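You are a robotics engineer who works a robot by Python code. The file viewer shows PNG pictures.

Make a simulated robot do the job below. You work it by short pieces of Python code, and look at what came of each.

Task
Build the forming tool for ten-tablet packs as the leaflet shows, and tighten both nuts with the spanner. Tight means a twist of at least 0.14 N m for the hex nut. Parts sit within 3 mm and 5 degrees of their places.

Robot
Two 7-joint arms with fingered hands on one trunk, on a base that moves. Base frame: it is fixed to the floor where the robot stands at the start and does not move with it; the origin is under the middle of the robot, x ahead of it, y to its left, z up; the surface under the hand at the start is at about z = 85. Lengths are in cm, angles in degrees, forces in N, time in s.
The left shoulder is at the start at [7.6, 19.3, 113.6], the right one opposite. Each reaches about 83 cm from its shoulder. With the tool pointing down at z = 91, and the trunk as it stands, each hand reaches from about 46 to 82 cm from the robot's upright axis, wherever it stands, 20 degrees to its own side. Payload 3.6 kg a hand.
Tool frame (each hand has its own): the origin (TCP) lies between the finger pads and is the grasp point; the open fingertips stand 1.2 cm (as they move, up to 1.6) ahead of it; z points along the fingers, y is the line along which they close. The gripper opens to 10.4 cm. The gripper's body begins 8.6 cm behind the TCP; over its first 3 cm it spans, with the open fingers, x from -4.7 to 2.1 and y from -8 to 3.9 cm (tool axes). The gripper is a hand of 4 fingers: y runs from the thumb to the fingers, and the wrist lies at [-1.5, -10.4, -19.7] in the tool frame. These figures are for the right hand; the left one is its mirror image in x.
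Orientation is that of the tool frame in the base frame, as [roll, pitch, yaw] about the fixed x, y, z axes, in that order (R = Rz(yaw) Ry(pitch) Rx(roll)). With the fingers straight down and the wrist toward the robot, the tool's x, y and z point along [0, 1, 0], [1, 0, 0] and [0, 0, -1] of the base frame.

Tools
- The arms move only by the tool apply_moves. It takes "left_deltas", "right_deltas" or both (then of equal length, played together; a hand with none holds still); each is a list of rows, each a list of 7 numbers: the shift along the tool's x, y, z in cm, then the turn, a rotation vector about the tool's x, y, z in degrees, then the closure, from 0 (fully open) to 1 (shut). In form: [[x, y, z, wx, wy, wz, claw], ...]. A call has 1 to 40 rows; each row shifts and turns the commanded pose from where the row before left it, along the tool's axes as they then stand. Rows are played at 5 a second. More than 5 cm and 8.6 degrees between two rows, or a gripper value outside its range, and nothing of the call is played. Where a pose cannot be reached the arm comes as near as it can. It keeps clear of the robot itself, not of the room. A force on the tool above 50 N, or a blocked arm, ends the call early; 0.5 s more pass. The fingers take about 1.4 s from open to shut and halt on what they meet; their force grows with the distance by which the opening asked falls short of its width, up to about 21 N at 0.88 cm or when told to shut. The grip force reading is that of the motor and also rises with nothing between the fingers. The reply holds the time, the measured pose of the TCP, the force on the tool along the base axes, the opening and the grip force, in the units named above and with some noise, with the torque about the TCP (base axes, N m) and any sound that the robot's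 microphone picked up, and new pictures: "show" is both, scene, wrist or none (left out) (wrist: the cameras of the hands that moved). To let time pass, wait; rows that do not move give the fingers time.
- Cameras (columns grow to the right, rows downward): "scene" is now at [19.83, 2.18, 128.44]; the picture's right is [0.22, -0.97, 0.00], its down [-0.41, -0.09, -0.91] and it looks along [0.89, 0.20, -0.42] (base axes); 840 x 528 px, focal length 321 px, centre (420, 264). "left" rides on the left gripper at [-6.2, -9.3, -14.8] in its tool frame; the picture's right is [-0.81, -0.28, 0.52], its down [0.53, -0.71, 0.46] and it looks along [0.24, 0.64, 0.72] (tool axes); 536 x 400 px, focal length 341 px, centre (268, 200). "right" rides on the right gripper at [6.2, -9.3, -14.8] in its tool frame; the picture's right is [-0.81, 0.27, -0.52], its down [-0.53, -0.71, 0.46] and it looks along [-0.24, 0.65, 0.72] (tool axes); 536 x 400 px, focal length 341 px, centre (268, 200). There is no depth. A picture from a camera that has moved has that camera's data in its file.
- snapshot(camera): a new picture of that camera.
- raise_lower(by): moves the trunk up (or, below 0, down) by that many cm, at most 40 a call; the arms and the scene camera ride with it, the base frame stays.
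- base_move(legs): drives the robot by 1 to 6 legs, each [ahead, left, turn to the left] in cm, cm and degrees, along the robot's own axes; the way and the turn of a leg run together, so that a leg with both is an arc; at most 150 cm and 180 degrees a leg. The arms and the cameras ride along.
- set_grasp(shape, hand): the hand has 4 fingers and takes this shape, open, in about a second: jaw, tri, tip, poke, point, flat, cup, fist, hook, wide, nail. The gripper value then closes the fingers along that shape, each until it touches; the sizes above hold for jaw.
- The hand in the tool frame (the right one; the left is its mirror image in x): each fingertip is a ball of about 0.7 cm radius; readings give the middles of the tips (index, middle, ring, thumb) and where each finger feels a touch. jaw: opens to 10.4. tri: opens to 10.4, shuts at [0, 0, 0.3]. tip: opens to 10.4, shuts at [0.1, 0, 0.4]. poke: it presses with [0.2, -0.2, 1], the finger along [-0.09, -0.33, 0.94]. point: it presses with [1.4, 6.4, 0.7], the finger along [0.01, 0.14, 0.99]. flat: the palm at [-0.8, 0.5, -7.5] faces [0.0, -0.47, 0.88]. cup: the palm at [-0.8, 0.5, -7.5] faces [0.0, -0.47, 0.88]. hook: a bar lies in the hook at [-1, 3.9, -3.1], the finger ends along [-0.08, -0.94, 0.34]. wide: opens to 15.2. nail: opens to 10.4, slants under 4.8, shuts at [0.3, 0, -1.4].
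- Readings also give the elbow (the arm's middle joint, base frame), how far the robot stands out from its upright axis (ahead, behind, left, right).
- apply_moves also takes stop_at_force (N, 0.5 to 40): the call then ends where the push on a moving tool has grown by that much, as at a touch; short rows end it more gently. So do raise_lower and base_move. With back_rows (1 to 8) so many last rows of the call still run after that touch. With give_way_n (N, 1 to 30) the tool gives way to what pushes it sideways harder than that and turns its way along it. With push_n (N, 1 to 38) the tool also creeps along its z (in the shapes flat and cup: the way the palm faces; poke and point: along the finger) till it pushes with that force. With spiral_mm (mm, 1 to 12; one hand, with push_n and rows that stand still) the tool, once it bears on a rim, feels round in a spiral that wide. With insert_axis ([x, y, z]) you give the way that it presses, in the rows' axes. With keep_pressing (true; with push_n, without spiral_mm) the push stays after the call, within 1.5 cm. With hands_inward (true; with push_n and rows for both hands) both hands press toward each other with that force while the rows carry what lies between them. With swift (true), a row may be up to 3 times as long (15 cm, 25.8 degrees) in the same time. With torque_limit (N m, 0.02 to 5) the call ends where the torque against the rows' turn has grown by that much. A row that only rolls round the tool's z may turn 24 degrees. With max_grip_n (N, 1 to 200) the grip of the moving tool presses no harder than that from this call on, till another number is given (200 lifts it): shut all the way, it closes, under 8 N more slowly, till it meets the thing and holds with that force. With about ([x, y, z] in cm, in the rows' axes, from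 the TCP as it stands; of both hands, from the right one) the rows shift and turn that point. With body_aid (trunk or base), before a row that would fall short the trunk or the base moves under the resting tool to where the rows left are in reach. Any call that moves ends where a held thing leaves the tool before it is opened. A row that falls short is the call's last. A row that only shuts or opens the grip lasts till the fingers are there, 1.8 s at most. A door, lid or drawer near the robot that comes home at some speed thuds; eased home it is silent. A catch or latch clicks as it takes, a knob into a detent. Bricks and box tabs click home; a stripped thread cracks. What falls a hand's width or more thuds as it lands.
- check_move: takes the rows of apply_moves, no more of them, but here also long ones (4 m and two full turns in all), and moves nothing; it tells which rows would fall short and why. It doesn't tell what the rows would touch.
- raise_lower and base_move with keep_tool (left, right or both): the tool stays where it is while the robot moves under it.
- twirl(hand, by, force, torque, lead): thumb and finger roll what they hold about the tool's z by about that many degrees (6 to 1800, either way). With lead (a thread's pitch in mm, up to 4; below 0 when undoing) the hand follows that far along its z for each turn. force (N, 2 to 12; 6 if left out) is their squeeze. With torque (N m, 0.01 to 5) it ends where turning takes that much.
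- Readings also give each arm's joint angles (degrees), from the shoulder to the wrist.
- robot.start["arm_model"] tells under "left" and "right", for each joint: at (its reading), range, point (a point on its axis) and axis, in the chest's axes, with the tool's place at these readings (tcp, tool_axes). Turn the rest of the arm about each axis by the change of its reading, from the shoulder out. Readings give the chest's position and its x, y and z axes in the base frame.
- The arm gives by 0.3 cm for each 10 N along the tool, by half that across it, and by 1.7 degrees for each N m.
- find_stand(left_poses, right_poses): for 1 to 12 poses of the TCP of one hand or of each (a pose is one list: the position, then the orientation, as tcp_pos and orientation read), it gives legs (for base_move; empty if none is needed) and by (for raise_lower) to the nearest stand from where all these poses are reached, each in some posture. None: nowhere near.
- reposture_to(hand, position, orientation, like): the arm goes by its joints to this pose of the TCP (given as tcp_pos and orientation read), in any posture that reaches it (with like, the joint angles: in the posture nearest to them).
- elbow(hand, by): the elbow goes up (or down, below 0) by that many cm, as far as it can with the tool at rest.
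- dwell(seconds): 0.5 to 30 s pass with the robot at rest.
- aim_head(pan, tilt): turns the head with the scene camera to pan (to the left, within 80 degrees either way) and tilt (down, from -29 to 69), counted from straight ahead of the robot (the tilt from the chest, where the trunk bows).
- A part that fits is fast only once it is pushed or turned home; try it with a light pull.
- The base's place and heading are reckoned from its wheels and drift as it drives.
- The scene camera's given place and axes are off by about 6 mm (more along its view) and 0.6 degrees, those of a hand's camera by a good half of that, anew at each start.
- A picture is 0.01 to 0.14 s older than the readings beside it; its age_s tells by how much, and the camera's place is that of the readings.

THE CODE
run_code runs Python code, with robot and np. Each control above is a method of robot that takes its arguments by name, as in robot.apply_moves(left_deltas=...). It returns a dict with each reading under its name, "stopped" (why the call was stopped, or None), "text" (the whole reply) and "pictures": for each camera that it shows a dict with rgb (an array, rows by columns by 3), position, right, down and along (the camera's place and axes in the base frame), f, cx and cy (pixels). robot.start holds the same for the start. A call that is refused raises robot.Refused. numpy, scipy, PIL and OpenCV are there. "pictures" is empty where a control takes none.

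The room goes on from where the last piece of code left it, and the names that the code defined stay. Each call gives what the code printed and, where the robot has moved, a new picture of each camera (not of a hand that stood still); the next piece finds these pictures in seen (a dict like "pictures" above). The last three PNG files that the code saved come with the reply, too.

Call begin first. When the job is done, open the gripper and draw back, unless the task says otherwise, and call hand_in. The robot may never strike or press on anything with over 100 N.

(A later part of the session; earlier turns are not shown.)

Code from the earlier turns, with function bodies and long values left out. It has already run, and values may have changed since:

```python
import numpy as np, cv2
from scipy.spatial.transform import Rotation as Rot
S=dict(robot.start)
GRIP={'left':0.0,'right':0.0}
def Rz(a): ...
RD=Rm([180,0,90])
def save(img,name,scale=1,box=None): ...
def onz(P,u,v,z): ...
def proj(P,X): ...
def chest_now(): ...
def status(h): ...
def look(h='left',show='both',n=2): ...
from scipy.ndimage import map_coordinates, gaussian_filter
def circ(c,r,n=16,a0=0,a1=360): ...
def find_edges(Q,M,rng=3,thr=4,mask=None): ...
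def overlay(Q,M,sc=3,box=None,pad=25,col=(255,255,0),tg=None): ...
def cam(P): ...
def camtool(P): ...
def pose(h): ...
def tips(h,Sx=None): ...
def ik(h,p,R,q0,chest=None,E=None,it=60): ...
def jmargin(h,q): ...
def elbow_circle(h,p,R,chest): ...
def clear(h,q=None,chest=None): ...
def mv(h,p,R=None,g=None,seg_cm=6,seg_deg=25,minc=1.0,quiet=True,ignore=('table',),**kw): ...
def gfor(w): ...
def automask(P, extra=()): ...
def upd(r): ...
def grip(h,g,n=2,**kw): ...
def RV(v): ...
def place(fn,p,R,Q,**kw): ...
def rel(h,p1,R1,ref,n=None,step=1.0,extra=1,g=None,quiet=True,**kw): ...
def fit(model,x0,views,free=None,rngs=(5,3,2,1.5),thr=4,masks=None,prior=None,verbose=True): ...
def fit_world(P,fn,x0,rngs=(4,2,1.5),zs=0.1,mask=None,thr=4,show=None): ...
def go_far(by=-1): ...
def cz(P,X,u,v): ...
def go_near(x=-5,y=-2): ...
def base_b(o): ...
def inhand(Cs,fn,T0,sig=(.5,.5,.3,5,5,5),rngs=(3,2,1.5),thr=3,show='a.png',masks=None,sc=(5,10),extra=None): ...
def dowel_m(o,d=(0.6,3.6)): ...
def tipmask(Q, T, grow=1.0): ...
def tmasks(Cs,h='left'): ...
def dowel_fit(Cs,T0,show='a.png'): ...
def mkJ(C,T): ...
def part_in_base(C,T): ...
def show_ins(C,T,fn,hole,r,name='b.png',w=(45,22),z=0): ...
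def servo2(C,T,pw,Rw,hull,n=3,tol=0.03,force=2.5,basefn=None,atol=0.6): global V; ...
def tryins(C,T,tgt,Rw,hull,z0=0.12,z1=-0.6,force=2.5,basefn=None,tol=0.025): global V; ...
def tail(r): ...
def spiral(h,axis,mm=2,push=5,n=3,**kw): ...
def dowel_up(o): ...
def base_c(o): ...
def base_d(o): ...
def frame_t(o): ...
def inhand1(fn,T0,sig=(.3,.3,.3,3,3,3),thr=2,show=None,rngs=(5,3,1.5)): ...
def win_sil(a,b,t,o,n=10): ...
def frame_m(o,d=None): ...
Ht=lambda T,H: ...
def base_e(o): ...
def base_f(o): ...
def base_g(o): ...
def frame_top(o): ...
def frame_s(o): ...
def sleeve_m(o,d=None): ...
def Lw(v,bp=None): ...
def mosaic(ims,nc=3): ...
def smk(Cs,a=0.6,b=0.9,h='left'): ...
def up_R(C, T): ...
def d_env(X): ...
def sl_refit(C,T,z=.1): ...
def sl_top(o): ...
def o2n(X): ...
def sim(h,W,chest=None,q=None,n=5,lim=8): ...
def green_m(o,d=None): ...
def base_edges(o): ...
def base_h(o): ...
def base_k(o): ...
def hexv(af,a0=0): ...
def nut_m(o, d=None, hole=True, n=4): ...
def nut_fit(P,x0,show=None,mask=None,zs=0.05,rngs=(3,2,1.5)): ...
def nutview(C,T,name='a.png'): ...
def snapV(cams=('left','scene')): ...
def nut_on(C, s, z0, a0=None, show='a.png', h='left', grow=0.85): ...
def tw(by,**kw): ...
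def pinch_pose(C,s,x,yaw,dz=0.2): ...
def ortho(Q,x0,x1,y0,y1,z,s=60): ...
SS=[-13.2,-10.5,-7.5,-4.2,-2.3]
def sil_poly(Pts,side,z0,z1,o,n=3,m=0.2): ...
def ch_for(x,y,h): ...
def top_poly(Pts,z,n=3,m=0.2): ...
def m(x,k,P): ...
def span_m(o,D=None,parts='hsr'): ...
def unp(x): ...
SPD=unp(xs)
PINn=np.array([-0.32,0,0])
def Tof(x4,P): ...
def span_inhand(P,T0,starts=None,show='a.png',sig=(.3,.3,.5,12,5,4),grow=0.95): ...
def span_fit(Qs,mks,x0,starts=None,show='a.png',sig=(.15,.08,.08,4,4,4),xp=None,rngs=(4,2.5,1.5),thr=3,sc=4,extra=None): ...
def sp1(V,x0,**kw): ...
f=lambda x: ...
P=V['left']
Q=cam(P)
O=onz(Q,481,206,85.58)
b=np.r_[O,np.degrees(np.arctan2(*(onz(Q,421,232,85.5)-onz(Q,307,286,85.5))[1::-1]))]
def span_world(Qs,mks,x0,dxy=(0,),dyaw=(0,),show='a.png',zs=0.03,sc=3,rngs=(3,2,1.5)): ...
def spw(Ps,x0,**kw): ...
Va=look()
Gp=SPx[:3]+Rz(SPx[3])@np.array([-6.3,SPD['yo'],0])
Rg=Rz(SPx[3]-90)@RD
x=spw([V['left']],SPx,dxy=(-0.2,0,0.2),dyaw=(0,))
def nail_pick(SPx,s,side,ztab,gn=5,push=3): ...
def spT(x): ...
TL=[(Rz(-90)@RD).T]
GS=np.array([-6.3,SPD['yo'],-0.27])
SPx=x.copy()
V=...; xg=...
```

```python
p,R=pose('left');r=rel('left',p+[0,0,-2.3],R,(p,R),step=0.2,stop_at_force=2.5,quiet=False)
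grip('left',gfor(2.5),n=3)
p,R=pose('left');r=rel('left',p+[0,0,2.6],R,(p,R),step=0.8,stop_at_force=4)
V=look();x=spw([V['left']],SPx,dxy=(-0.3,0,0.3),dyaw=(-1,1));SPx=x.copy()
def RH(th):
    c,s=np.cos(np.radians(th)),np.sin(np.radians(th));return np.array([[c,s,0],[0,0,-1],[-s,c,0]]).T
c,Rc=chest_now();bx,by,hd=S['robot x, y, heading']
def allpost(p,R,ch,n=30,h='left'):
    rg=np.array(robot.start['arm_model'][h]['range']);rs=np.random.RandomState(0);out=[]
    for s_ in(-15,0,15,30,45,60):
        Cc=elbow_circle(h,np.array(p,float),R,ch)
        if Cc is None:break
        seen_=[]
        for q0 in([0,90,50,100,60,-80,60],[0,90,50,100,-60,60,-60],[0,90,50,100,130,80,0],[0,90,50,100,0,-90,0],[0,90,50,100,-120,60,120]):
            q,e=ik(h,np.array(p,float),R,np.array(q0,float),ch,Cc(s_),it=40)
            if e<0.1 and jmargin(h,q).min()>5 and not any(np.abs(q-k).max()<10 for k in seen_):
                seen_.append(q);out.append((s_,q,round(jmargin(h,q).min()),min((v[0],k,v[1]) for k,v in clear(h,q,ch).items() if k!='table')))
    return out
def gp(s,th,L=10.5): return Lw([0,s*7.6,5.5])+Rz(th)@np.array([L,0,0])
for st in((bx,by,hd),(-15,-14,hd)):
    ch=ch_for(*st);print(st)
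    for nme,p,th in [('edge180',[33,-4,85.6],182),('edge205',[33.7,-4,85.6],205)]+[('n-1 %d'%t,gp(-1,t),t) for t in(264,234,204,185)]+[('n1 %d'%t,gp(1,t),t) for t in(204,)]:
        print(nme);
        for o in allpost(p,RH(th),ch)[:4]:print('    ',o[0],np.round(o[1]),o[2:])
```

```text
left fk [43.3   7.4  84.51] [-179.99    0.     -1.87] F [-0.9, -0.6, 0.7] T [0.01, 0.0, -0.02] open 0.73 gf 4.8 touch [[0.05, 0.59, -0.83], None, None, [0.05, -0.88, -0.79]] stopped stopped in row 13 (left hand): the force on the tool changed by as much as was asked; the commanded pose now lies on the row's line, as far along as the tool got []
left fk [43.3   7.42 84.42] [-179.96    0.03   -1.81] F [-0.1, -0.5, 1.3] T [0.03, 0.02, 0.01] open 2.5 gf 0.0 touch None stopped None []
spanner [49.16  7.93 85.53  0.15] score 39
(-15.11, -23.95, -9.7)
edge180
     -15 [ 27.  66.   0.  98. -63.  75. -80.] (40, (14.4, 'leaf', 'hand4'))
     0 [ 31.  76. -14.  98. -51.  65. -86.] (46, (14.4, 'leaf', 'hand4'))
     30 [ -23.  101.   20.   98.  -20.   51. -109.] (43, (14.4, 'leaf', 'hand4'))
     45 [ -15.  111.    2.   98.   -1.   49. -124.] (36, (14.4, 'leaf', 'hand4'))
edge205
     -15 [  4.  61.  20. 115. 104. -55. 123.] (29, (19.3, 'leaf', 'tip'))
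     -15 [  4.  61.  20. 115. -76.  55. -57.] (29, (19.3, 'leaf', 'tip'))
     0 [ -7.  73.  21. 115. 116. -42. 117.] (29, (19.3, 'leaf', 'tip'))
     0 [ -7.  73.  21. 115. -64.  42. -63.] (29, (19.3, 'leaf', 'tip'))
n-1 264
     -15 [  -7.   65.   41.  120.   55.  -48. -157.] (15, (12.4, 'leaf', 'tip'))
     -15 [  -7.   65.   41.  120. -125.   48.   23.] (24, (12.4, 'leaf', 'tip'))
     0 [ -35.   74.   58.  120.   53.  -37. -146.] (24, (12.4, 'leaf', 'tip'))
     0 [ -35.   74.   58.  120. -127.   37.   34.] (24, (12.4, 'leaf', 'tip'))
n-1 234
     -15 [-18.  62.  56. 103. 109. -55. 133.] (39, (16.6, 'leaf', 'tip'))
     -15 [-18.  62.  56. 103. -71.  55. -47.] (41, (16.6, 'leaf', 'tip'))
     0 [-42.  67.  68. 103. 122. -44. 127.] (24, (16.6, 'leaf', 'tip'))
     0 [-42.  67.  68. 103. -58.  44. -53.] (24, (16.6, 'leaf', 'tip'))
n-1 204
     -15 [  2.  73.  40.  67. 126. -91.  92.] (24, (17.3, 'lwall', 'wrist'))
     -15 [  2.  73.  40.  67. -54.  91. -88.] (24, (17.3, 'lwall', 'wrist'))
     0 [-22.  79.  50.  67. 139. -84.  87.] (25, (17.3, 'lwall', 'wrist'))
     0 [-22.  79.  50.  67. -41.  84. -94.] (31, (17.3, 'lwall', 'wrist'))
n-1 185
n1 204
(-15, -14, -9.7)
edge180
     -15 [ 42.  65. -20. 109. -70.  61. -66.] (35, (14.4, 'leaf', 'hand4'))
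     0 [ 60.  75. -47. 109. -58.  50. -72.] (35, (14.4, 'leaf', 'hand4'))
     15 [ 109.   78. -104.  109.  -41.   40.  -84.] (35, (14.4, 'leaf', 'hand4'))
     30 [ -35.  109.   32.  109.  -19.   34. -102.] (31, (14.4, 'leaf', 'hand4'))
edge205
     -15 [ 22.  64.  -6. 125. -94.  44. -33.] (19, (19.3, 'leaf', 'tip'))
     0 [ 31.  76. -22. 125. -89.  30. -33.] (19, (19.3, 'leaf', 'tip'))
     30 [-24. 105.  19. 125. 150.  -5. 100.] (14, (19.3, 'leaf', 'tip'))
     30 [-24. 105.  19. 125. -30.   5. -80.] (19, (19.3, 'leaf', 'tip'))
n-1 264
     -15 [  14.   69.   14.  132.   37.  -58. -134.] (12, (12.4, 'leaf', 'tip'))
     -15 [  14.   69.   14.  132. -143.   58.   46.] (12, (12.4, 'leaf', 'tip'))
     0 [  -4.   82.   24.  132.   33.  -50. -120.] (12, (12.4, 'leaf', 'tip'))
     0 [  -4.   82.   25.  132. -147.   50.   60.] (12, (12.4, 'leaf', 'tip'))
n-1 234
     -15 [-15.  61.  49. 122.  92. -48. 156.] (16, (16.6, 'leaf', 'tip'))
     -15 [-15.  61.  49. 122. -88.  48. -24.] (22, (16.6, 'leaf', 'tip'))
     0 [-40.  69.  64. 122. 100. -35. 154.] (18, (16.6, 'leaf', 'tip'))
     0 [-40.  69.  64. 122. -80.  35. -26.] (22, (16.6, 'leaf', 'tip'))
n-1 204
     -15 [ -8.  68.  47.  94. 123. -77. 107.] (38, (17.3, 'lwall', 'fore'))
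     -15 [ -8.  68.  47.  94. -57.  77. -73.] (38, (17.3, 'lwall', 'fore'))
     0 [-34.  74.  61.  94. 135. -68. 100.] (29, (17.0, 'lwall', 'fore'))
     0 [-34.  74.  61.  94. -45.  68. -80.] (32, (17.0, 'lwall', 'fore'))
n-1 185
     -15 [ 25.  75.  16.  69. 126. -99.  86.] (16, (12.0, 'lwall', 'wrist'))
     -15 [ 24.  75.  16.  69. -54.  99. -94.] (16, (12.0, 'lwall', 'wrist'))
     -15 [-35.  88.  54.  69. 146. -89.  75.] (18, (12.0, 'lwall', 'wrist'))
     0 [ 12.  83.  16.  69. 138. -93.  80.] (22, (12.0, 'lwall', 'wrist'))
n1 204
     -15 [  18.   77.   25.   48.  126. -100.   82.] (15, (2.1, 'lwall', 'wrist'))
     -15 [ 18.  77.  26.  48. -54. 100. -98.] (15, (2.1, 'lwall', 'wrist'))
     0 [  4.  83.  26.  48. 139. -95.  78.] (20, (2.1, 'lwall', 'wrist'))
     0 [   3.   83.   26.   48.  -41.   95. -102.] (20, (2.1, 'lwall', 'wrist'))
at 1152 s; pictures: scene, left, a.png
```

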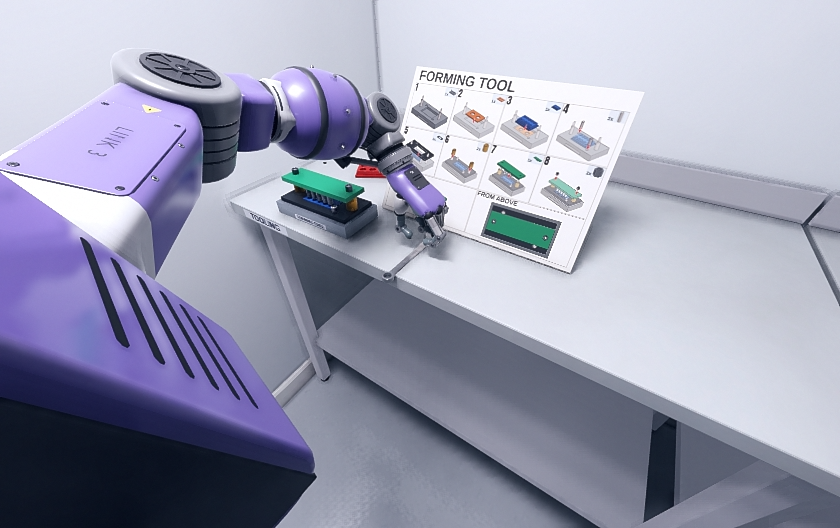

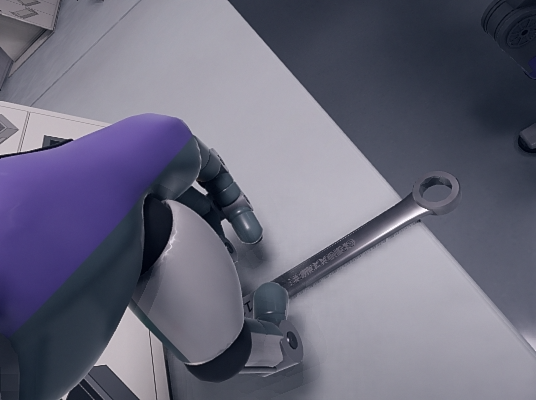

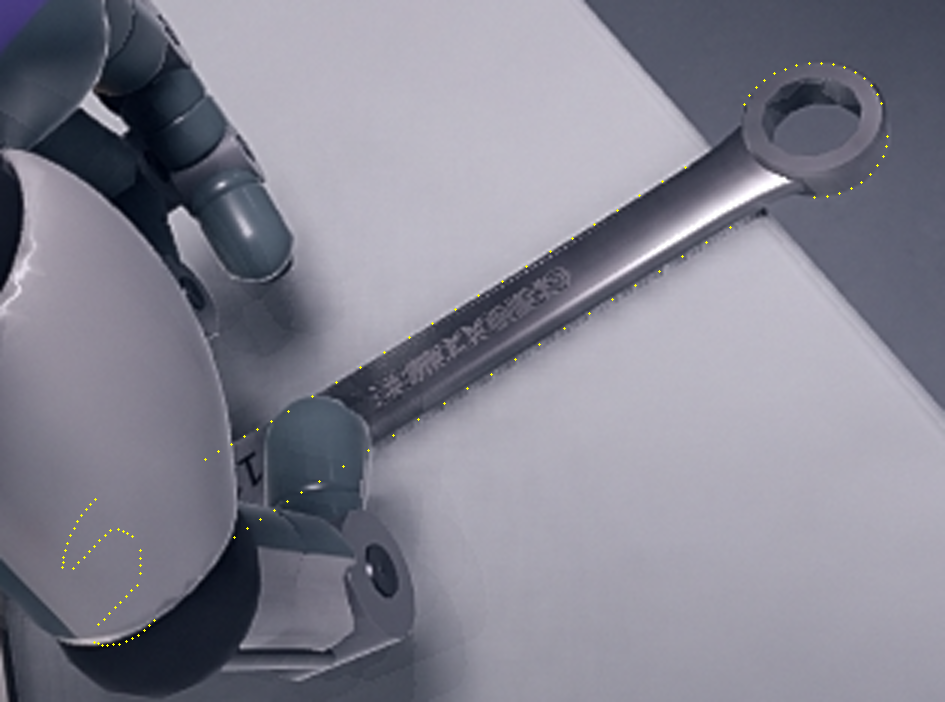

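```python
def RB(th):
    c,s=np.cos(np.radians(th)),np.sin(np.radians(th));return np.array([[-c,-s,0],[0,0,-1],[s,-c,0]]).T
def post1(p,R,ch,q0,sw=(0,15,30,45),h='left'):
    out=[];Cc=elbow_circle(h,np.array(p,float),R,ch)
    if Cc is None:return out
    for s_ in sw:
        q,e=ik(h,np.array(p,float),R,np.array(q0,float),ch,Cc(s_),it=50)
        if e<0.1: out.append((s_,np.round(q),round(jmargin(h,q).min()),min((v[0],k,v[1]) for k,v in clear(h,q,ch).items() if k!='table')))
    return out
for st in((bx,by,hd),(-15,-14,hd),(-18,-14,10)):
    ch=ch_for(*st);print(st)
    for nme,p,th in [('edge150',[33.3,10,85.6],150),('edge140',[33.6,10,85.6],140)]+[('n-1 %d'%t,gp(-1,t,11.3),t) for t in(204,174,144,125)]+[('n1 %d'%t,gp(1,t,11.3),t) for t in(144,120,95)]:
        print(' ',nme)
        for o in allpost(p,RB(th),ch):
            if o[0] in(15,30,45):print('    ',o[0],np.round(o[1]),o[2:])
```

```text
(-15.11, -23.95, -9.7)
  edge150
     15 [ 117.   63. -116.  126. -146.  108.  139.] (7, (18.8, 'leaf', 'hand3'))
     15 [ 117.   63. -116.  126.   34. -108.  -41.] (7, (18.8, 'leaf', 'hand3'))
     30 [-43. 125.  39. 126.  43. -99. -30.] (16, (18.8, 'leaf', 'hand3'))
     30 [ -43.  125.   39.  126. -137.   99.  150.] (16, (18.8, 'leaf', 'hand3'))
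     45 [-33. 136.  23. 126.  50. -89. -20.] (11, (18.8, 'leaf', 'hand3'))
     45 [ -33.  136.   23.  126. -130.   89.  160.] (11, (18.8, 'leaf', 'hand3'))
  edge140
     15 [ 116.   69. -117.  131. -155.  103.  132.] (9, (19.6, 'leaf', 'hand3'))
     30 [-41. 120.  35. 131.  32. -96. -36.] (13, (19.6, 'leaf', 'hand3'))
     30 [ -41.  120.   35.  131. -148.   96.  144.] (13, (19.6, 'leaf', 'hand3'))
     45 [-31. 132.  20. 131.  38. -88. -24.] (13, (19.6, 'leaf', 'hand3'))
     45 [ -31.  132.   20.  131. -142.   88.  156.] (13, (19.6, 'leaf', 'hand3'))
  n-1 204
     30 [ -37.  126.   44.   85.   78. -109.  -32.] (6, (12.8, 'leaf', 'wrist'))
     30 [ -37.  126.   44.   85. -102.  109.  148.] (6, (12.8, 'leaf', 'wrist'))
     45 [-28. 134.  26.  85.  89. -98. -31.] (13, (12.8, 'leaf', 'wrist'))
     45 [-28. 134.  26.  85. -91.  98. 149.] (13, (12.8, 'leaf', 'wrist'))
  n-1 174
     15 [ -32.  102.   47.  111.   46. -104.  -53.] (11, (17.1, 'leaf', 'hand3'))
     15 [ -32.  102.   47.  111. -134.  104.  127.] (11, (17.1, 'leaf', 'hand3'))
     30 [-10. 112.  17. 111.  55. -94. -45.] (21, (17.1, 'leaf', 'hand3'))
     30 [ -10.  112.   17.  111. -125.   94.  135.] (21, (17.1, 'leaf', 'hand3'))
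     45 [ -6. 124.   4. 111.  63. -83. -39.] (23, (17.1, 'leaf', 'hand3'))
     45 [  -5.  124.    4.  111. -117.   83.  141.] (23, (17.1, 'leaf', 'hand3'))
  n-1 144
     30 [ 47. 108. -43. 118.  33. -66. -68.] (26, (18.4, 'leaf', 'hand3'))
     30 [  47.  108.  -43.  118. -147.   66.  112.] (17, (18.4, 'leaf', 'hand3'))
     45 [ 27. 118. -33. 118.  35. -58. -55.] (26, (18.4, 'leaf', 'hand3'))
     45 [  27.  118.  -33.  118. -145.   58.  125.] (19, (18.4, 'leaf', 'hand3'))
  n-1 125
  n1 144
  n1 120
  n1 95
(-15, -14, -9.7)
  edge150
     30 [ 132.   35. -134.  122. -122.  104.  162.] (10, (18.8, 'leaf', 'hand3'))
  edge140
     30 [ -47.  142.   44.  128.   48. -103.  -23.] (5, (19.6, 'leaf', 'hand3'))
     30 [ 133.   38. -136.  128. -132.  103.  157.] (11, (19.6, 'leaf', 'hand3'))
     30 [ -47.  142.   44.  128. -132.  103.  157.] (5, (19.6, 'leaf', 'hand3'))
  n-1 204
  n-1 174
     30 [ -25.  123.   35.  116.   65. -103.  -32.] (12, (17.1, 'leaf', 'hand3'))
     30 [ -25.  123.   35.  116. -115.  103.  148.] (12, (17.1, 'leaf', 'hand3'))
     45 [-16. 134.  19. 116.  73. -91. -27.] (13, (17.1, 'leaf', 'hand3'))
     45 [ -16.  134.   19.  116. -107.   91.  153.] (13, (17.1, 'leaf', 'hand3'))
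  n-1 144
     15 [ 20.  96.  -7. 129.  32. -90. -67.] (15, (18.4, 'leaf', 'hand3'))
     15 [ -53.   89.   71.  129. -151.   93.  107.] (13, (18.4, 'leaf', 'hand3'))
     30 [ 13. 109.  -7. 129.  37. -82. -55.] (15, (18.4, 'leaf', 'hand3'))
     30 [  13.  109.   -7.  129. -143.   82.  125.] (15, (18.4, 'leaf', 'hand3'))
     45 [  8. 122. -10. 129.  40. -73. -44.] (15, (18.4, 'leaf', 'hand3'))
     45 [   9.  122.  -10.  129. -140.   73.  136.] (15, (18.4, 'leaf', 'hand3'))
  n-1 125
     45 [  29.  119.  -34.  127. -158.   52.  124.] (6, (18.0, 'leaf', 'hand3'))
  n1 144
     45 [ 37. 117. -45. 112.  33. -50. -60.] (30, (14.7, 'lwall', 'tip'))
     45 [  37.  117.  -45.  112. -147.   50.  120.] (17, (14.7, 'lwall', 'tip'))
  n1 120
  n1 95
(-18, -14, 10)
  edge150
     15 [ 119.   15. -114.   99. -133.  107.  139.] (8, (18.8, 'leaf', 'hand3'))
  edge140
     15 [ 119.   19. -115.  107. -140.  103.  134.] (12, (19.6, 'leaf', 'hand3'))
  n-1 204
  n-1 174
  n-1 144
     15 [-49. 128.  66. 110.  37. -88. -69.] (17, (18.4, 'leaf', 'hand3'))
     15 [ -49.  128.   66.  110. -143.   88.  111.] (17, (18.4, 'leaf', 'hand3'))
     30 [-35. 135.  46. 110.  44. -79. -59.] (12, (18.4, 'leaf', 'hand3'))
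     30 [ -35.  135.   46.  110. -136.   79.  121.] (12, (18.4, 'leaf', 'hand3'))
  n-1 125
     15 [-46. 117.  63. 110.  32. -65. -86.] (20, (18.0, 'leaf', 'hand3'))
     15 [ -46.  117.   63.  110. -148.   65.   94.] (16, (18.0, 'leaf', 'hand3'))
     30 [-29. 125.  38. 110.  34. -58. -74.] (22, (18.0, 'leaf', 'hand3'))
     30 [ -29.  125.   38.  110. -146.   58.  106.] (18, (18.0, 'leaf', 'hand3'))
     45 [-20. 135.  22. 110.  34. -50. -61.] (12, (18.0, 'leaf', 'hand3'))
     45 [ -20.  135.   22.  110. -145.   50.  119.] (12, (18.0, 'leaf', 'hand3'))
  n1 144
     15 [-47. 114.  63.  97.  36. -66. -86.] (19, (14.7, 'lwall', 'tip'))
     15 [ -47.  114.   63.   97. -144.   66.   94.] (19, (14.7, 'lwall', 'tip'))
     30 [-29. 121.  37.  97.  41. -59. -75.] (26, (14.7, 'lwall', 'tip'))
     30 [ -29.  121.   37.   97. -139.   59.  105.] (25, (14.7, 'lwall', 'tip'))
     45 [-20. 130.  19.  97.  44. -51. -65.] (17, (14.7, 'lwall', 'tip'))
     45 [ -20.  130.   19.   97. -136.   51.  115.] (17, (14.7, 'lwall', 'tip'))
  n1 120
     15 [ -47.  107.   62.   87.   46.  -35. -116.] (19, (10.1, 'lwall', 'hand4'))
     15 [ -47.  107.   62.   87. -134.   35.   64.] (19, (10.1, 'lwall', 'hand4'))
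     30 [ -26.  114.   32.   87.   44.  -28. -102.] (33, (10.1, 'lwall', 'hand4'))
     30 [ -26.  114.   32.   87. -135.   28.   78.] (29, (10.1, 'lwall', 'hand4'))
     45 [-18. 123.  14.  87.  37. -21. -82.] (24, (10.1, 'lwall', 'hand4'))
     45 [ -18.  123.   14.   87. -143.   21.   98.] (21, (10.1, 'lwall', 'hand4'))
  n1 95
     15 [-57. 114.  73.  58. 126. -27. 147.] (9, (1.4, 'lwall', 'hand4'))
     15 [-57. 114.  73.  58. -54.  27. -33.] (9, (1.4, 'lwall', 'hand4'))
     30 [-43. 118.  47.  58. 151. -22. 134.] (13, (1.4, 'lwall', 'hand4'))
     30 [-43. 118.  47.  58. -29.  22. -47.] (23, (1.4, 'lwall', 'hand4'))
     45 [-35. 123.  26.  58.   4.  20. -67.] (24, (1.4, 'lwall', 'hand4'))
at 1152 s; pictures: none, as the robot has not moved
```

```python
mv('left',[43,7,93],Rz(-90)@RD);mv('left',[43,7,93],Rz(0)@RD)
Gp=SPx[:3]+Rz(SPx[3])@np.array([-4.8,SPD['yo'],0]);Rg=Rz(SPx[3]+90)@RD
mv('left',np.r_[Gp[:2],87.0]-Rg@PINn,Rg)
V=look();x=spw([V['left']],SPx,dxy=(-0.3,0,0.3),dyaw=(0,),show=None);SPx=x.copy()
r=nail_pick(SPx,-4.8,1,84.95,gn=4,push=0)
def slide(x0,x1,step=0.5,dz=0.03,**kw):
    # move the pinched spanner in the plane from pose x0 to x1
    p,R=pose('left');D=Rz(x1[3]-x0[3]);p1=np.r_[x1[:2],0]+D@(p-np.r_[x0[:2],0]);p1[2]=p[2]+dz
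    n=int(max(2,np.ceil(np.linalg.norm(p1-p)/step),np.ceil(abs(x1[3]-x0[3])/3)))
    return rel('left',p1,D@R,(p,R),n=n,**kw)
V=look();x=spw([V['left']],SPx,dxy=(0,),dyaw=(-1.5,0,1.5),show=None);SPx=x.copy()
EDGE=lambda y:35.8-0.0314*(y-7.7)
hd_=-32;cr=np.array([EDGE(11.5),11.5,0]);O1=cr-Rz(hd_)@np.array([-8.75,SPD['yo'],0]);X1=np.r_[O1[:2],SPx[2],hd_];print(X1)
Xm=np.r_[(O1+Rz(hd_)@[2.5,0,0])[:2],SPx[2],hd_]
r=slide(SPx,Xm,quiet=False)
V=look();x=spw([V['left']],Xm,dxy=(-0.2,0.2),dyaw=(-3,0,3));SPx=x.copy()
```

```text
spanner [49.3   7.82 85.52  0.6 ] score 54
left fk [44.23  7.48 84.28] [ 179.98   -0.15 -179.44] F [0.9, 0.1, 0.4] T [0.01, 0.02, 0.01] open 2.48 gf 0.0 touch [[-0.57, 1.58, -0.68], None, None, None] stopped stopped in row 10 (left hand): the force on the tool changed by as much as was asked; the commanded pose now lies on the row's line, as far along as the tool got []
left fk [44.24  7.53 84.35] [-179.97   -0.11 -179.42] F [1.0, 0.9, 1.8] T [0.0, 0.01, -0.03] open 0.91 gf 3.8 touch [[-0.03, 0.6, -0.74], None, None, [-0.07, -0.79, -0.9]] stopped None []
spanner [49.33  7.87 85.51  1.84] score 10
[ 43.21   7.04  85.51 -32.  ]
left fk [40.94  8.21 84.38] [179.85   0.25 146.73] F [0.6, 0.7, 2.4] T [-0.03, 0.02, 0.0] open 0.97 gf 4.1 touch [[-0.02, 0.58, -0.88], None, None, [-0.01, -0.74, -0.81]] stopped None []
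spanner [ 45.37   5.65  85.51 -30.45] score 36
at 1172 s; pictures: scene, left, a.png
```

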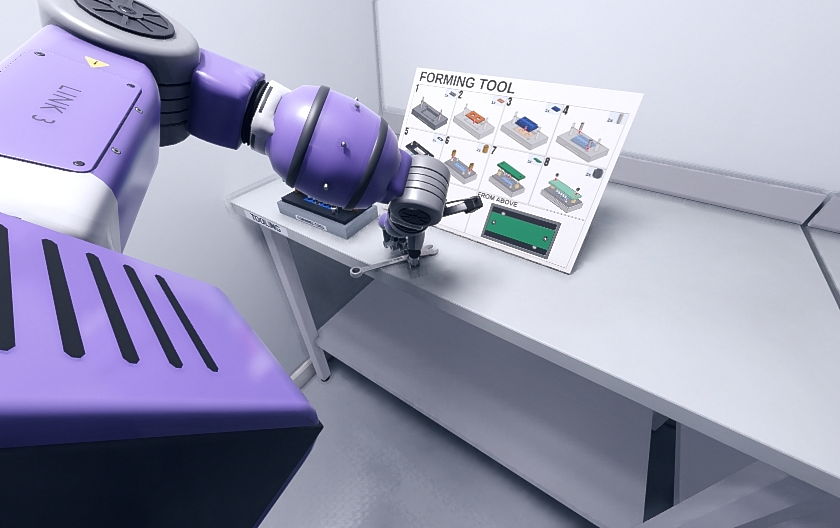

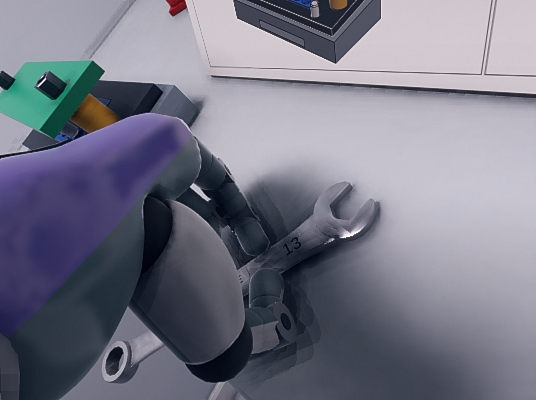

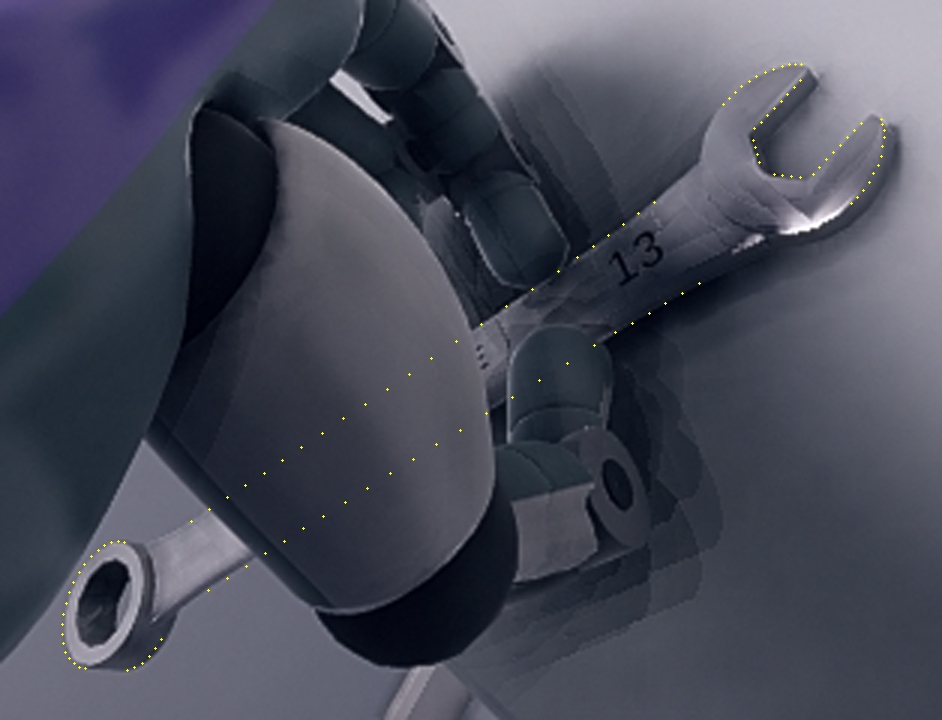

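```python
hd_=-31.5;O1=cr-Rz(hd_)@np.array([-8.9,SPD['yo'],0]);X1=np.r_[O1[:2],SPx[2],hd_]
r=slide(SPx,X1,step=0.35,dz=0.0,quiet=False)
grip('left',gfor(2.0),n=5)
V=look();x=spw([V['left']],X1,dxy=(-0.15,0.15),dyaw=(-1,1),show=None)
grip('left',gfor(2.8),n=2)
p,R=pose('left');r=rel('left',p+[0,0,5],R,(p,R),step=0.8,stop_at_force=4)
mv('left',[33,14.5,91],Rz(45)@RD)
V=look();x=spw([V['left']],x,dxy=(-0.2,0,0.2),dyaw=(0,));SPx=x.copy()
save(ortho(cam(V['left']),28,47,3,19,84.95,45),'b.png')
```

```text
left fk [38.92  9.76 84.35] [179.89   0.16 145.73] F [0.8, -1.6, 2.1] T [0.02, 0.04, -0.04] open 0.97 gf 3.8 touch [[0.03, 0.65, -0.93], None, None, [0.0, -0.87, -0.87]] stopped None []
left fk [38.89  9.74 84.27] [179.98   0.2  145.76] F [-0.1, 0.3, 0.8] T [0.01, 0.01, 0.01] open 1.95 gf 0.1 touch None stopped None []
spanner [ 43.23   7.04  85.51 -32.06] score 45
left fk [38.92  9.74 84.29] [179.89   0.23 145.71] F [-1.2, -0.5, 1.9] T [0.02, -0.06, -0.01] open 2.82 gf 0.2 touch [[-0.56, 1.68, -0.68], None, None, None] stopped None []
spanner [ 43.21   7.05  85.51 -32.27] score 74
at 1182 s; pictures: scene, left, a.png, b.png
```

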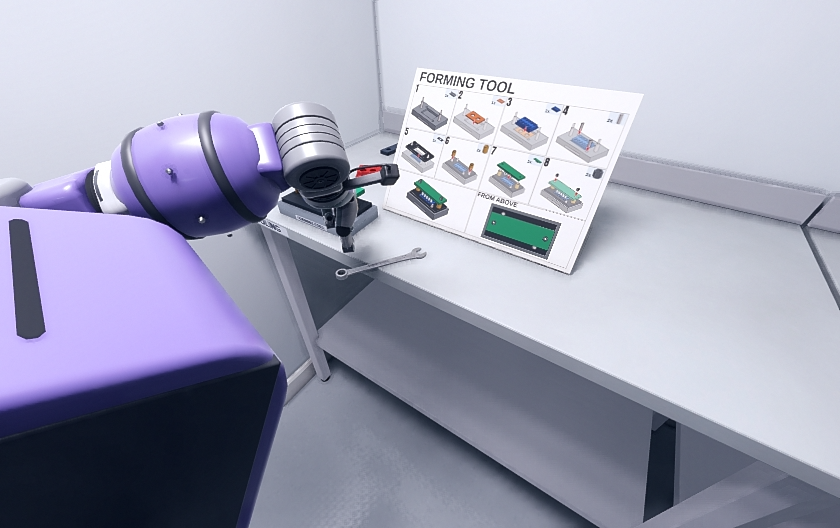

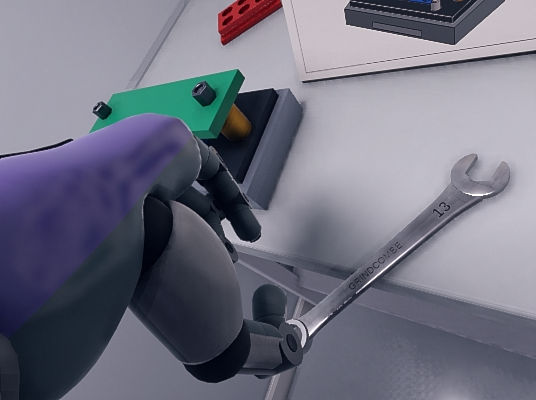

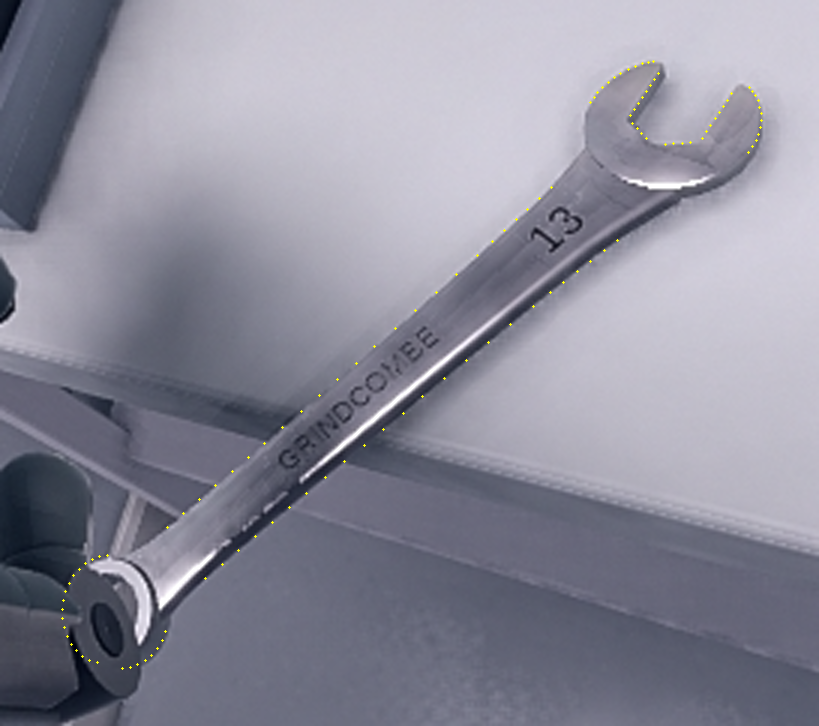

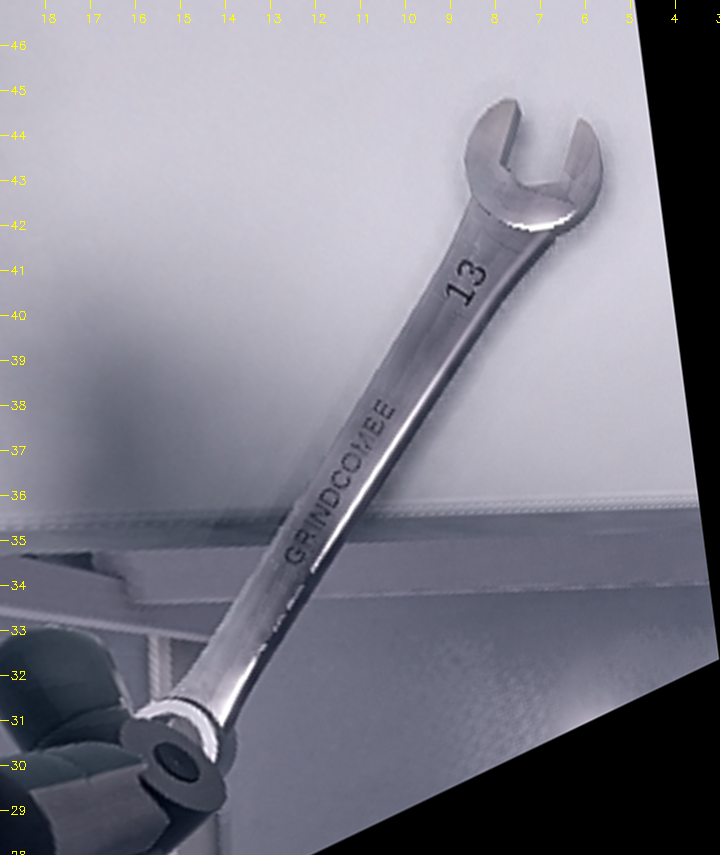

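```python
mv('left',[34,16,103],Rz(55)@RD);status('left')
r=upd(robot.set_grasp(shape='tri',hand='left'));GRIP['left']=0.0
grip('left',gfor(3.2),n=3)
GK=SPx[:3]+Rz(SPx[3])@np.array([-11.5,SPD['yo'],-0.3]);RK=RB(SPx[3]+180);print(GK)
p0,R0=pose('left');rv=Rot.from_matrix(R0.T@RK).as_rotvec(degrees=True);ax=rv/np.linalg.norm(rv);an=np.linalg.norm(rv);print(ax,an)
for tot in(an,an-360):
    print('turn',tot);W=[(p0+(np.array([33,14,101])-p0)*t,R0@RV(ax*tot*t)) for t in np.linspace(0,1,7)[1:]]+[(GK-5*RK[:,2]+[0,0,8],RK),(GK-5*RK[:,2],RK),(GK,RK)]
    sim('left',W,n=3,lim=10)
```

```text
q [11.9, 92.2, 41.3, 117.7, 62.9, -107.3, 83.3] elbow [4.0, 23.79, 113.24] {'leaf': (23.8, 'tip'), 'lwall': (29.8, 'elbow'), 'bwall': (59.5, 'hand3'), 'table': (18.6, 'tip')}
left fk [ 34.11  15.95 102.97] [179.61  -0.06 145.07] F [-0.2, -0.8, -0.1] T [-0.02, -0.01, 0.02] open 3.25 gf 0.1 touch None stopped None []
[33.38 13.01 85.21]
[0.02 0.7  0.71] 178.08879209628017
turn 178.08879209628017
[ 33.9  15.6 102.6] [   8.  101.   38.  114.   67. -104.   60.] err 0.0 jm 11 {}
[ 33.7  15.3 102.3] [   4.  109.   35.  114.   69. -102.   38.] err 0.0 jm 13 {}
[ 33.6  15.  102. ] [   1.  115.   32.  116.   69. -100.   17.] err 0.0 jm 15 {}
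[ 33.4  14.6 101.7] [  0. 119.  28. 122.  66. -98.  -3.] err 0.0 jm 17 {}
[ 33.2  14.3 101.3] [  2. 120.  23. 129.  62. -97. -25.] err 0.0 jm 15 {}
[ 33.  14. 101.] [  7. 120.  14. 136.  57. -94. -49.] err 0.0 jm 8 {}
[30.7  8.8 93.2] [-18. 132.  24. 139.  55. -96. -25.] err 0.0 jm 5 {'table': (6.4, 'hand3')}
[30.7  8.8 85.2] [-35. 136.  24. 132.  47. -93. -16.] err 0.0 jm 11 {'table': (3.3, 'tip')}
[33.4 13.  85.2] [-31. 131.  18. 127.  42. -86. -23.] err 0.0 jm 16 {'table': (0.5, 'tip')}
turn -181.91120790371983
[ 33.9  15.6 102.6] [  14.   82.   44.  125.   57. -110.  110.] err 0.0 jm 5 {}
[ 33.7  15.3 102.3] [  16.   74.   43.  133.   50. -112.  139.] err 0.0 jm 3 {}
[ 33.6  15.  102. ] [  18.   70.   36.  140.   41. -114.  171.] err 0.0 jm 1 {}
[ 33.4  14.6 101.7] [  26.   71.   21.  143.   34. -117. -154.] err 0.0 jm -2 {}
[ 33.2  14.3 101.3] [  46.   67.   -3.  141.   25. -124. -123.] err 0.0 jm -9 {}
[ 33.  14. 101.] [  57.   55.  -11.  136.   10. -132. -105.] err 0.0 jm -17 {}
[30.7  8.8 93.2] [  50.   49.  -24.  139.   -2. -133.  -95.] err 0.0 jm -18 {'table': (6.4, 'hand3')}
[30.7  8.8 85.2] [  40.   48.  -28.  132.   -8. -121.  -87.] err 0.0 jm -6 {'table': (3.3, 'tip')}
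[33.4 13.  85.2] [  38.   53.  -22.  127.   -3. -112.  -88.] err 0.0 jm 3 {'table': (0.5, 'tip')}
at 1187 s; pictures: scene, left
```

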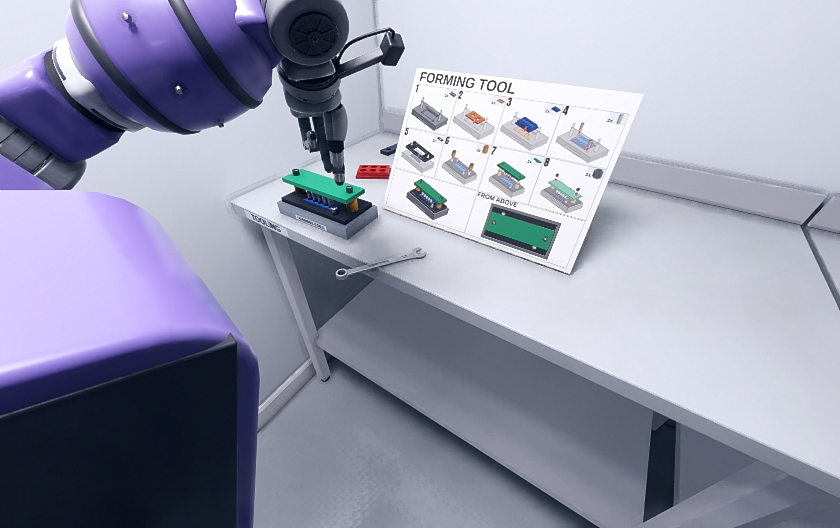

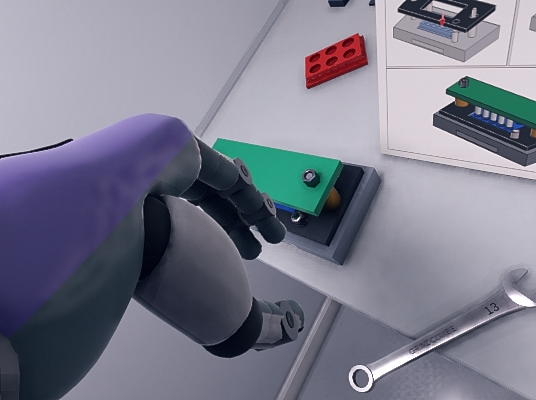

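```python
W=[(p0+(np.array([34,15,101])-p0)*t,R0@RV(ax*an*t)) for t in np.linspace(0,1,7)[1:]]+[(GK-5*RK[:,2]+[0,0,8],RK)]
for p_,R_ in W:
    ok=mv('left',p_,R_,minc=2,ignore=())
    if not ok:break
status('left')
if ok:
    ok=mv('left',GK-5*RK[:,2],RK,minc=1,step=1.5,stop_at_force=4,quiet=False);status('left')
V=look();print(tips('left'))
```

```text
q [-18.9, 131.9, 24.4, 138.3, 55.6, -95.9, -25.3] elbow [18.12, 12.55, 122.9] {'leaf': (21.3, 'tip'), 'lwall': (41.3, 'elbow'), 'bwall': (63.6, 'tip'), 'table': (6.4, 'tip')}
left fk [30.72  8.76 85.13] [-89.8   -0.06 -32.38] F [-0.5, 0.1, 0.4] T [-0.01, -0.05, 0.02] open 3.25 gf 0.2 touch None stopped None []
  q [-35.7, 136.9, 23.6, 131.6, 46.6, -93.0, -15.1] elbow [22.09, 10.01, 117.52] {'leaf': (20.6, 'tip'), 'lwall': (44.0, 'elbow'), 'bwall': (63.6, 'tip'), 'table': (3.3, 'tip')}
[[-0.88  2.37  0.38]
 [ 0.9   2.28  0.4 ]
 [ 2.46 -0.65 -5.62]
 [-0.08 -2.46  0.26]]
at 1204 s; pictures: scene, left
```

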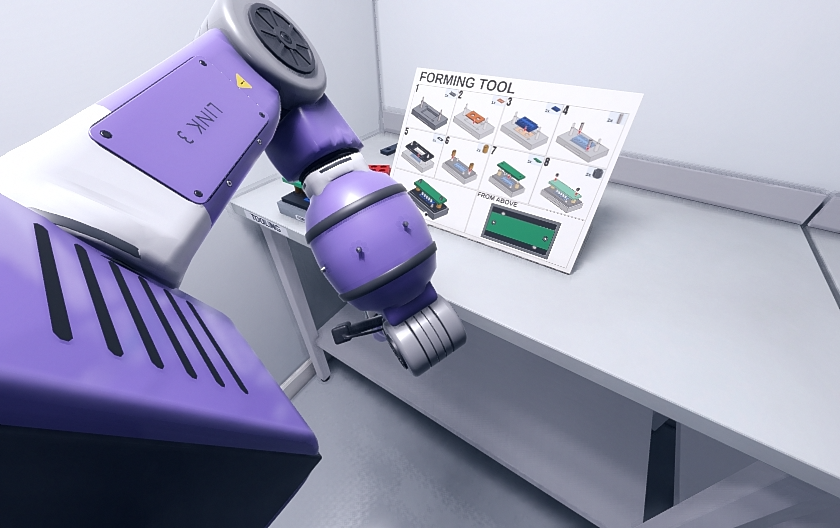

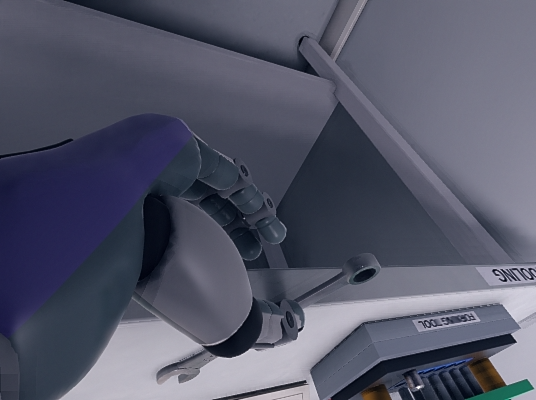

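```python
def span_side(o,D=None):
    # for low views: silhouettes of head, shaft and ring plus the ring's bore
    D=D or SPD;Rj=Rz(D['off'])[:2,:2];g=D['gap'];L=[];yo=D['yo']
    for s in(1,-1):
        L.append(sil_poly((D['ho']*[1,s])@Rj.T,s,0,-0.55,o,3,0.17))
        L.append(top_poly(np.array([(-0.3,s*g),(0.88,s*g)])@Rj.T,0,6,0.05))
        L.append(sil_poly(np.stack([SS,yo+s*np.array(D['w'])],1),-s,D['zs0'],D['zs1'],o,6,0.08))
    t=np.radians(np.linspace(50,310,14));L.append(sil_poly(np.stack([-D['L']+D['ro']*np.cos(t),yo+D['ro']*np.sin(t)],1),1,D['rz0'],D['rz1'],o,2,0.25))
    L.append(circ([-D['L'],yo,D['rz0']],0.73,14))
    return np.vstack(L)
P=V['left'];Q=cam(P);M=place(span_side,SPx[:3],Rz(SPx[3]),Q)
save(overlay(Q,M,5,pad=12),'a.png')
```

```text
at 1204 s; pictures: a.png
```

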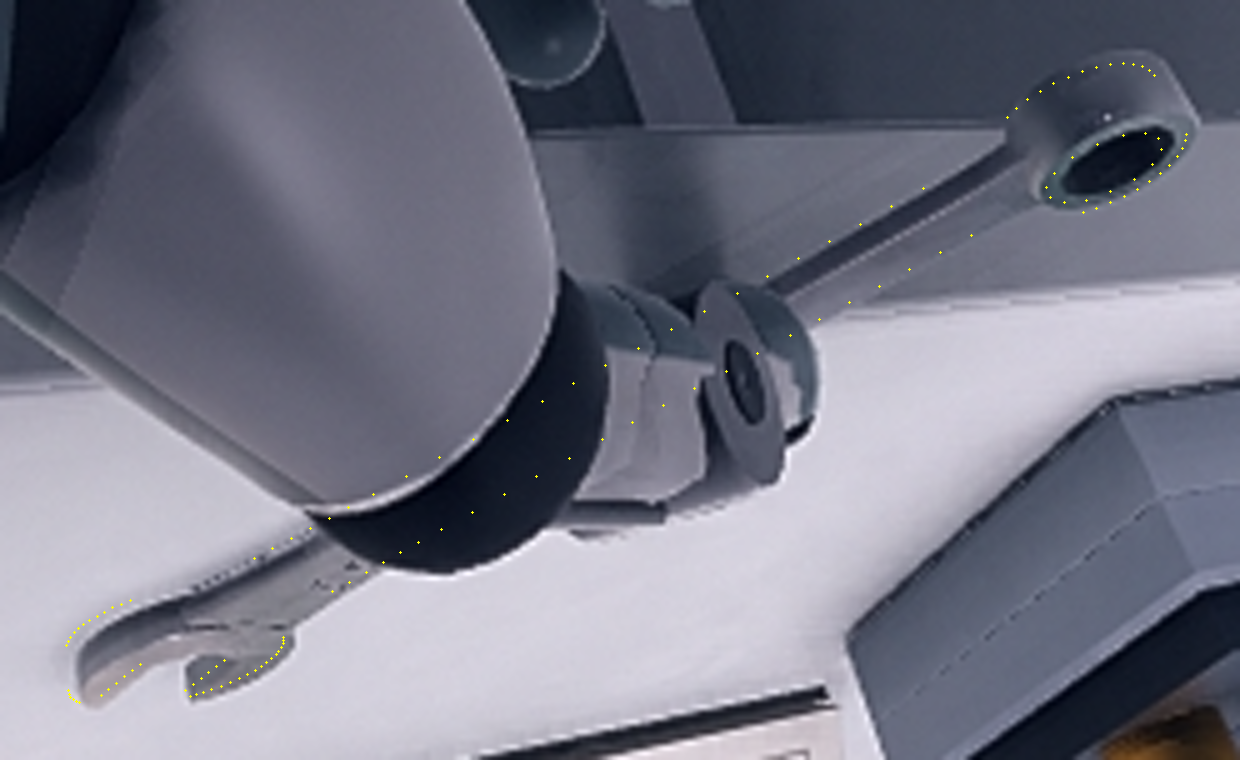

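```python
Vk=[V]
p,R=pose('left');r=rel('left',GK-2.2*RK[:,2],RK,(p,R),step=0.7,stop_at_force=2)
Vk.append(look())
p,R=pose('left');r=rel('left',GK-0.35*RK[:,2]+[0,0,0.03],RK,(p,R),step=0.3,stop_at_force=2,quiet=False)
V=look();Vk.append(V);Ps=[v['left'] for v in Vk]
def fmask(P,g=1.0):
    Q=camtool(P);m=tipmask(Q,tips('left',P['S']),g)
    cv2.fillPoly(m,[np.array([[0,150],[70,135],[150,108],[195,118],[205,140],[200,180],[215,205],[245,250],[256,300],[262,325],[225,345],[200,335],[136,300],[75,382],[60,400],[0,400]],np.int32)],1);return m
def m(x,k,P):
    Q=cam(P);D=dict(SPD);D.update(rz0=x[6],rz1=x[7]);return Q,place(lambda o:span_side(o,D),x[:3],Rz(x[3])@RV([x[4],x[5],0]),Q)
x=fit(m,np.r_[SPx,0,0,0.2,-0.68],Ps,masks=[fmask(P) for P in Ps],rngs=(4,3,2,1.5),thr=3,prior=lambda x:0.4*np.r_[(x[:3]-SPx[:3])/0.2,(x[3]-SPx[3])/0.5,x[4]/0.5,x[5]/1]);print(x,fit.sd)
p,R=pose('left');Gk=x[:3]+Rz(x[3])@RV([x[4],x[5],0])@np.array([-11.5,SPD['yo'],-0.27]);print('shaft in tool',R.T@(Gk-p))
save(mosaic([overlay(*m(x,k,Ps[k]),4,pad=12) for k in(1,2)],1),'a.png')
```

```text
left fk [33.14 12.73 85.12] [-89.9    0.04 -32.31] F [-0.1, -0.1, 0.7] T [-0.02, -0.02, 0.02] open 3.25 gf 0.1 touch None stopped None []
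n [62, 63, 61] med [0.16 0.55 0.58]
[ 43.16   7.23  85.61 -32.78  -0.66  -0.76   0.19  -0.69] [0.02 0.01 0.01 0.18 0.24 0.1  0.01 0.01]
shaft in tool [-0.12 -0.07  0.58]
at 1208 s; pictures: scene, left, a.png
```

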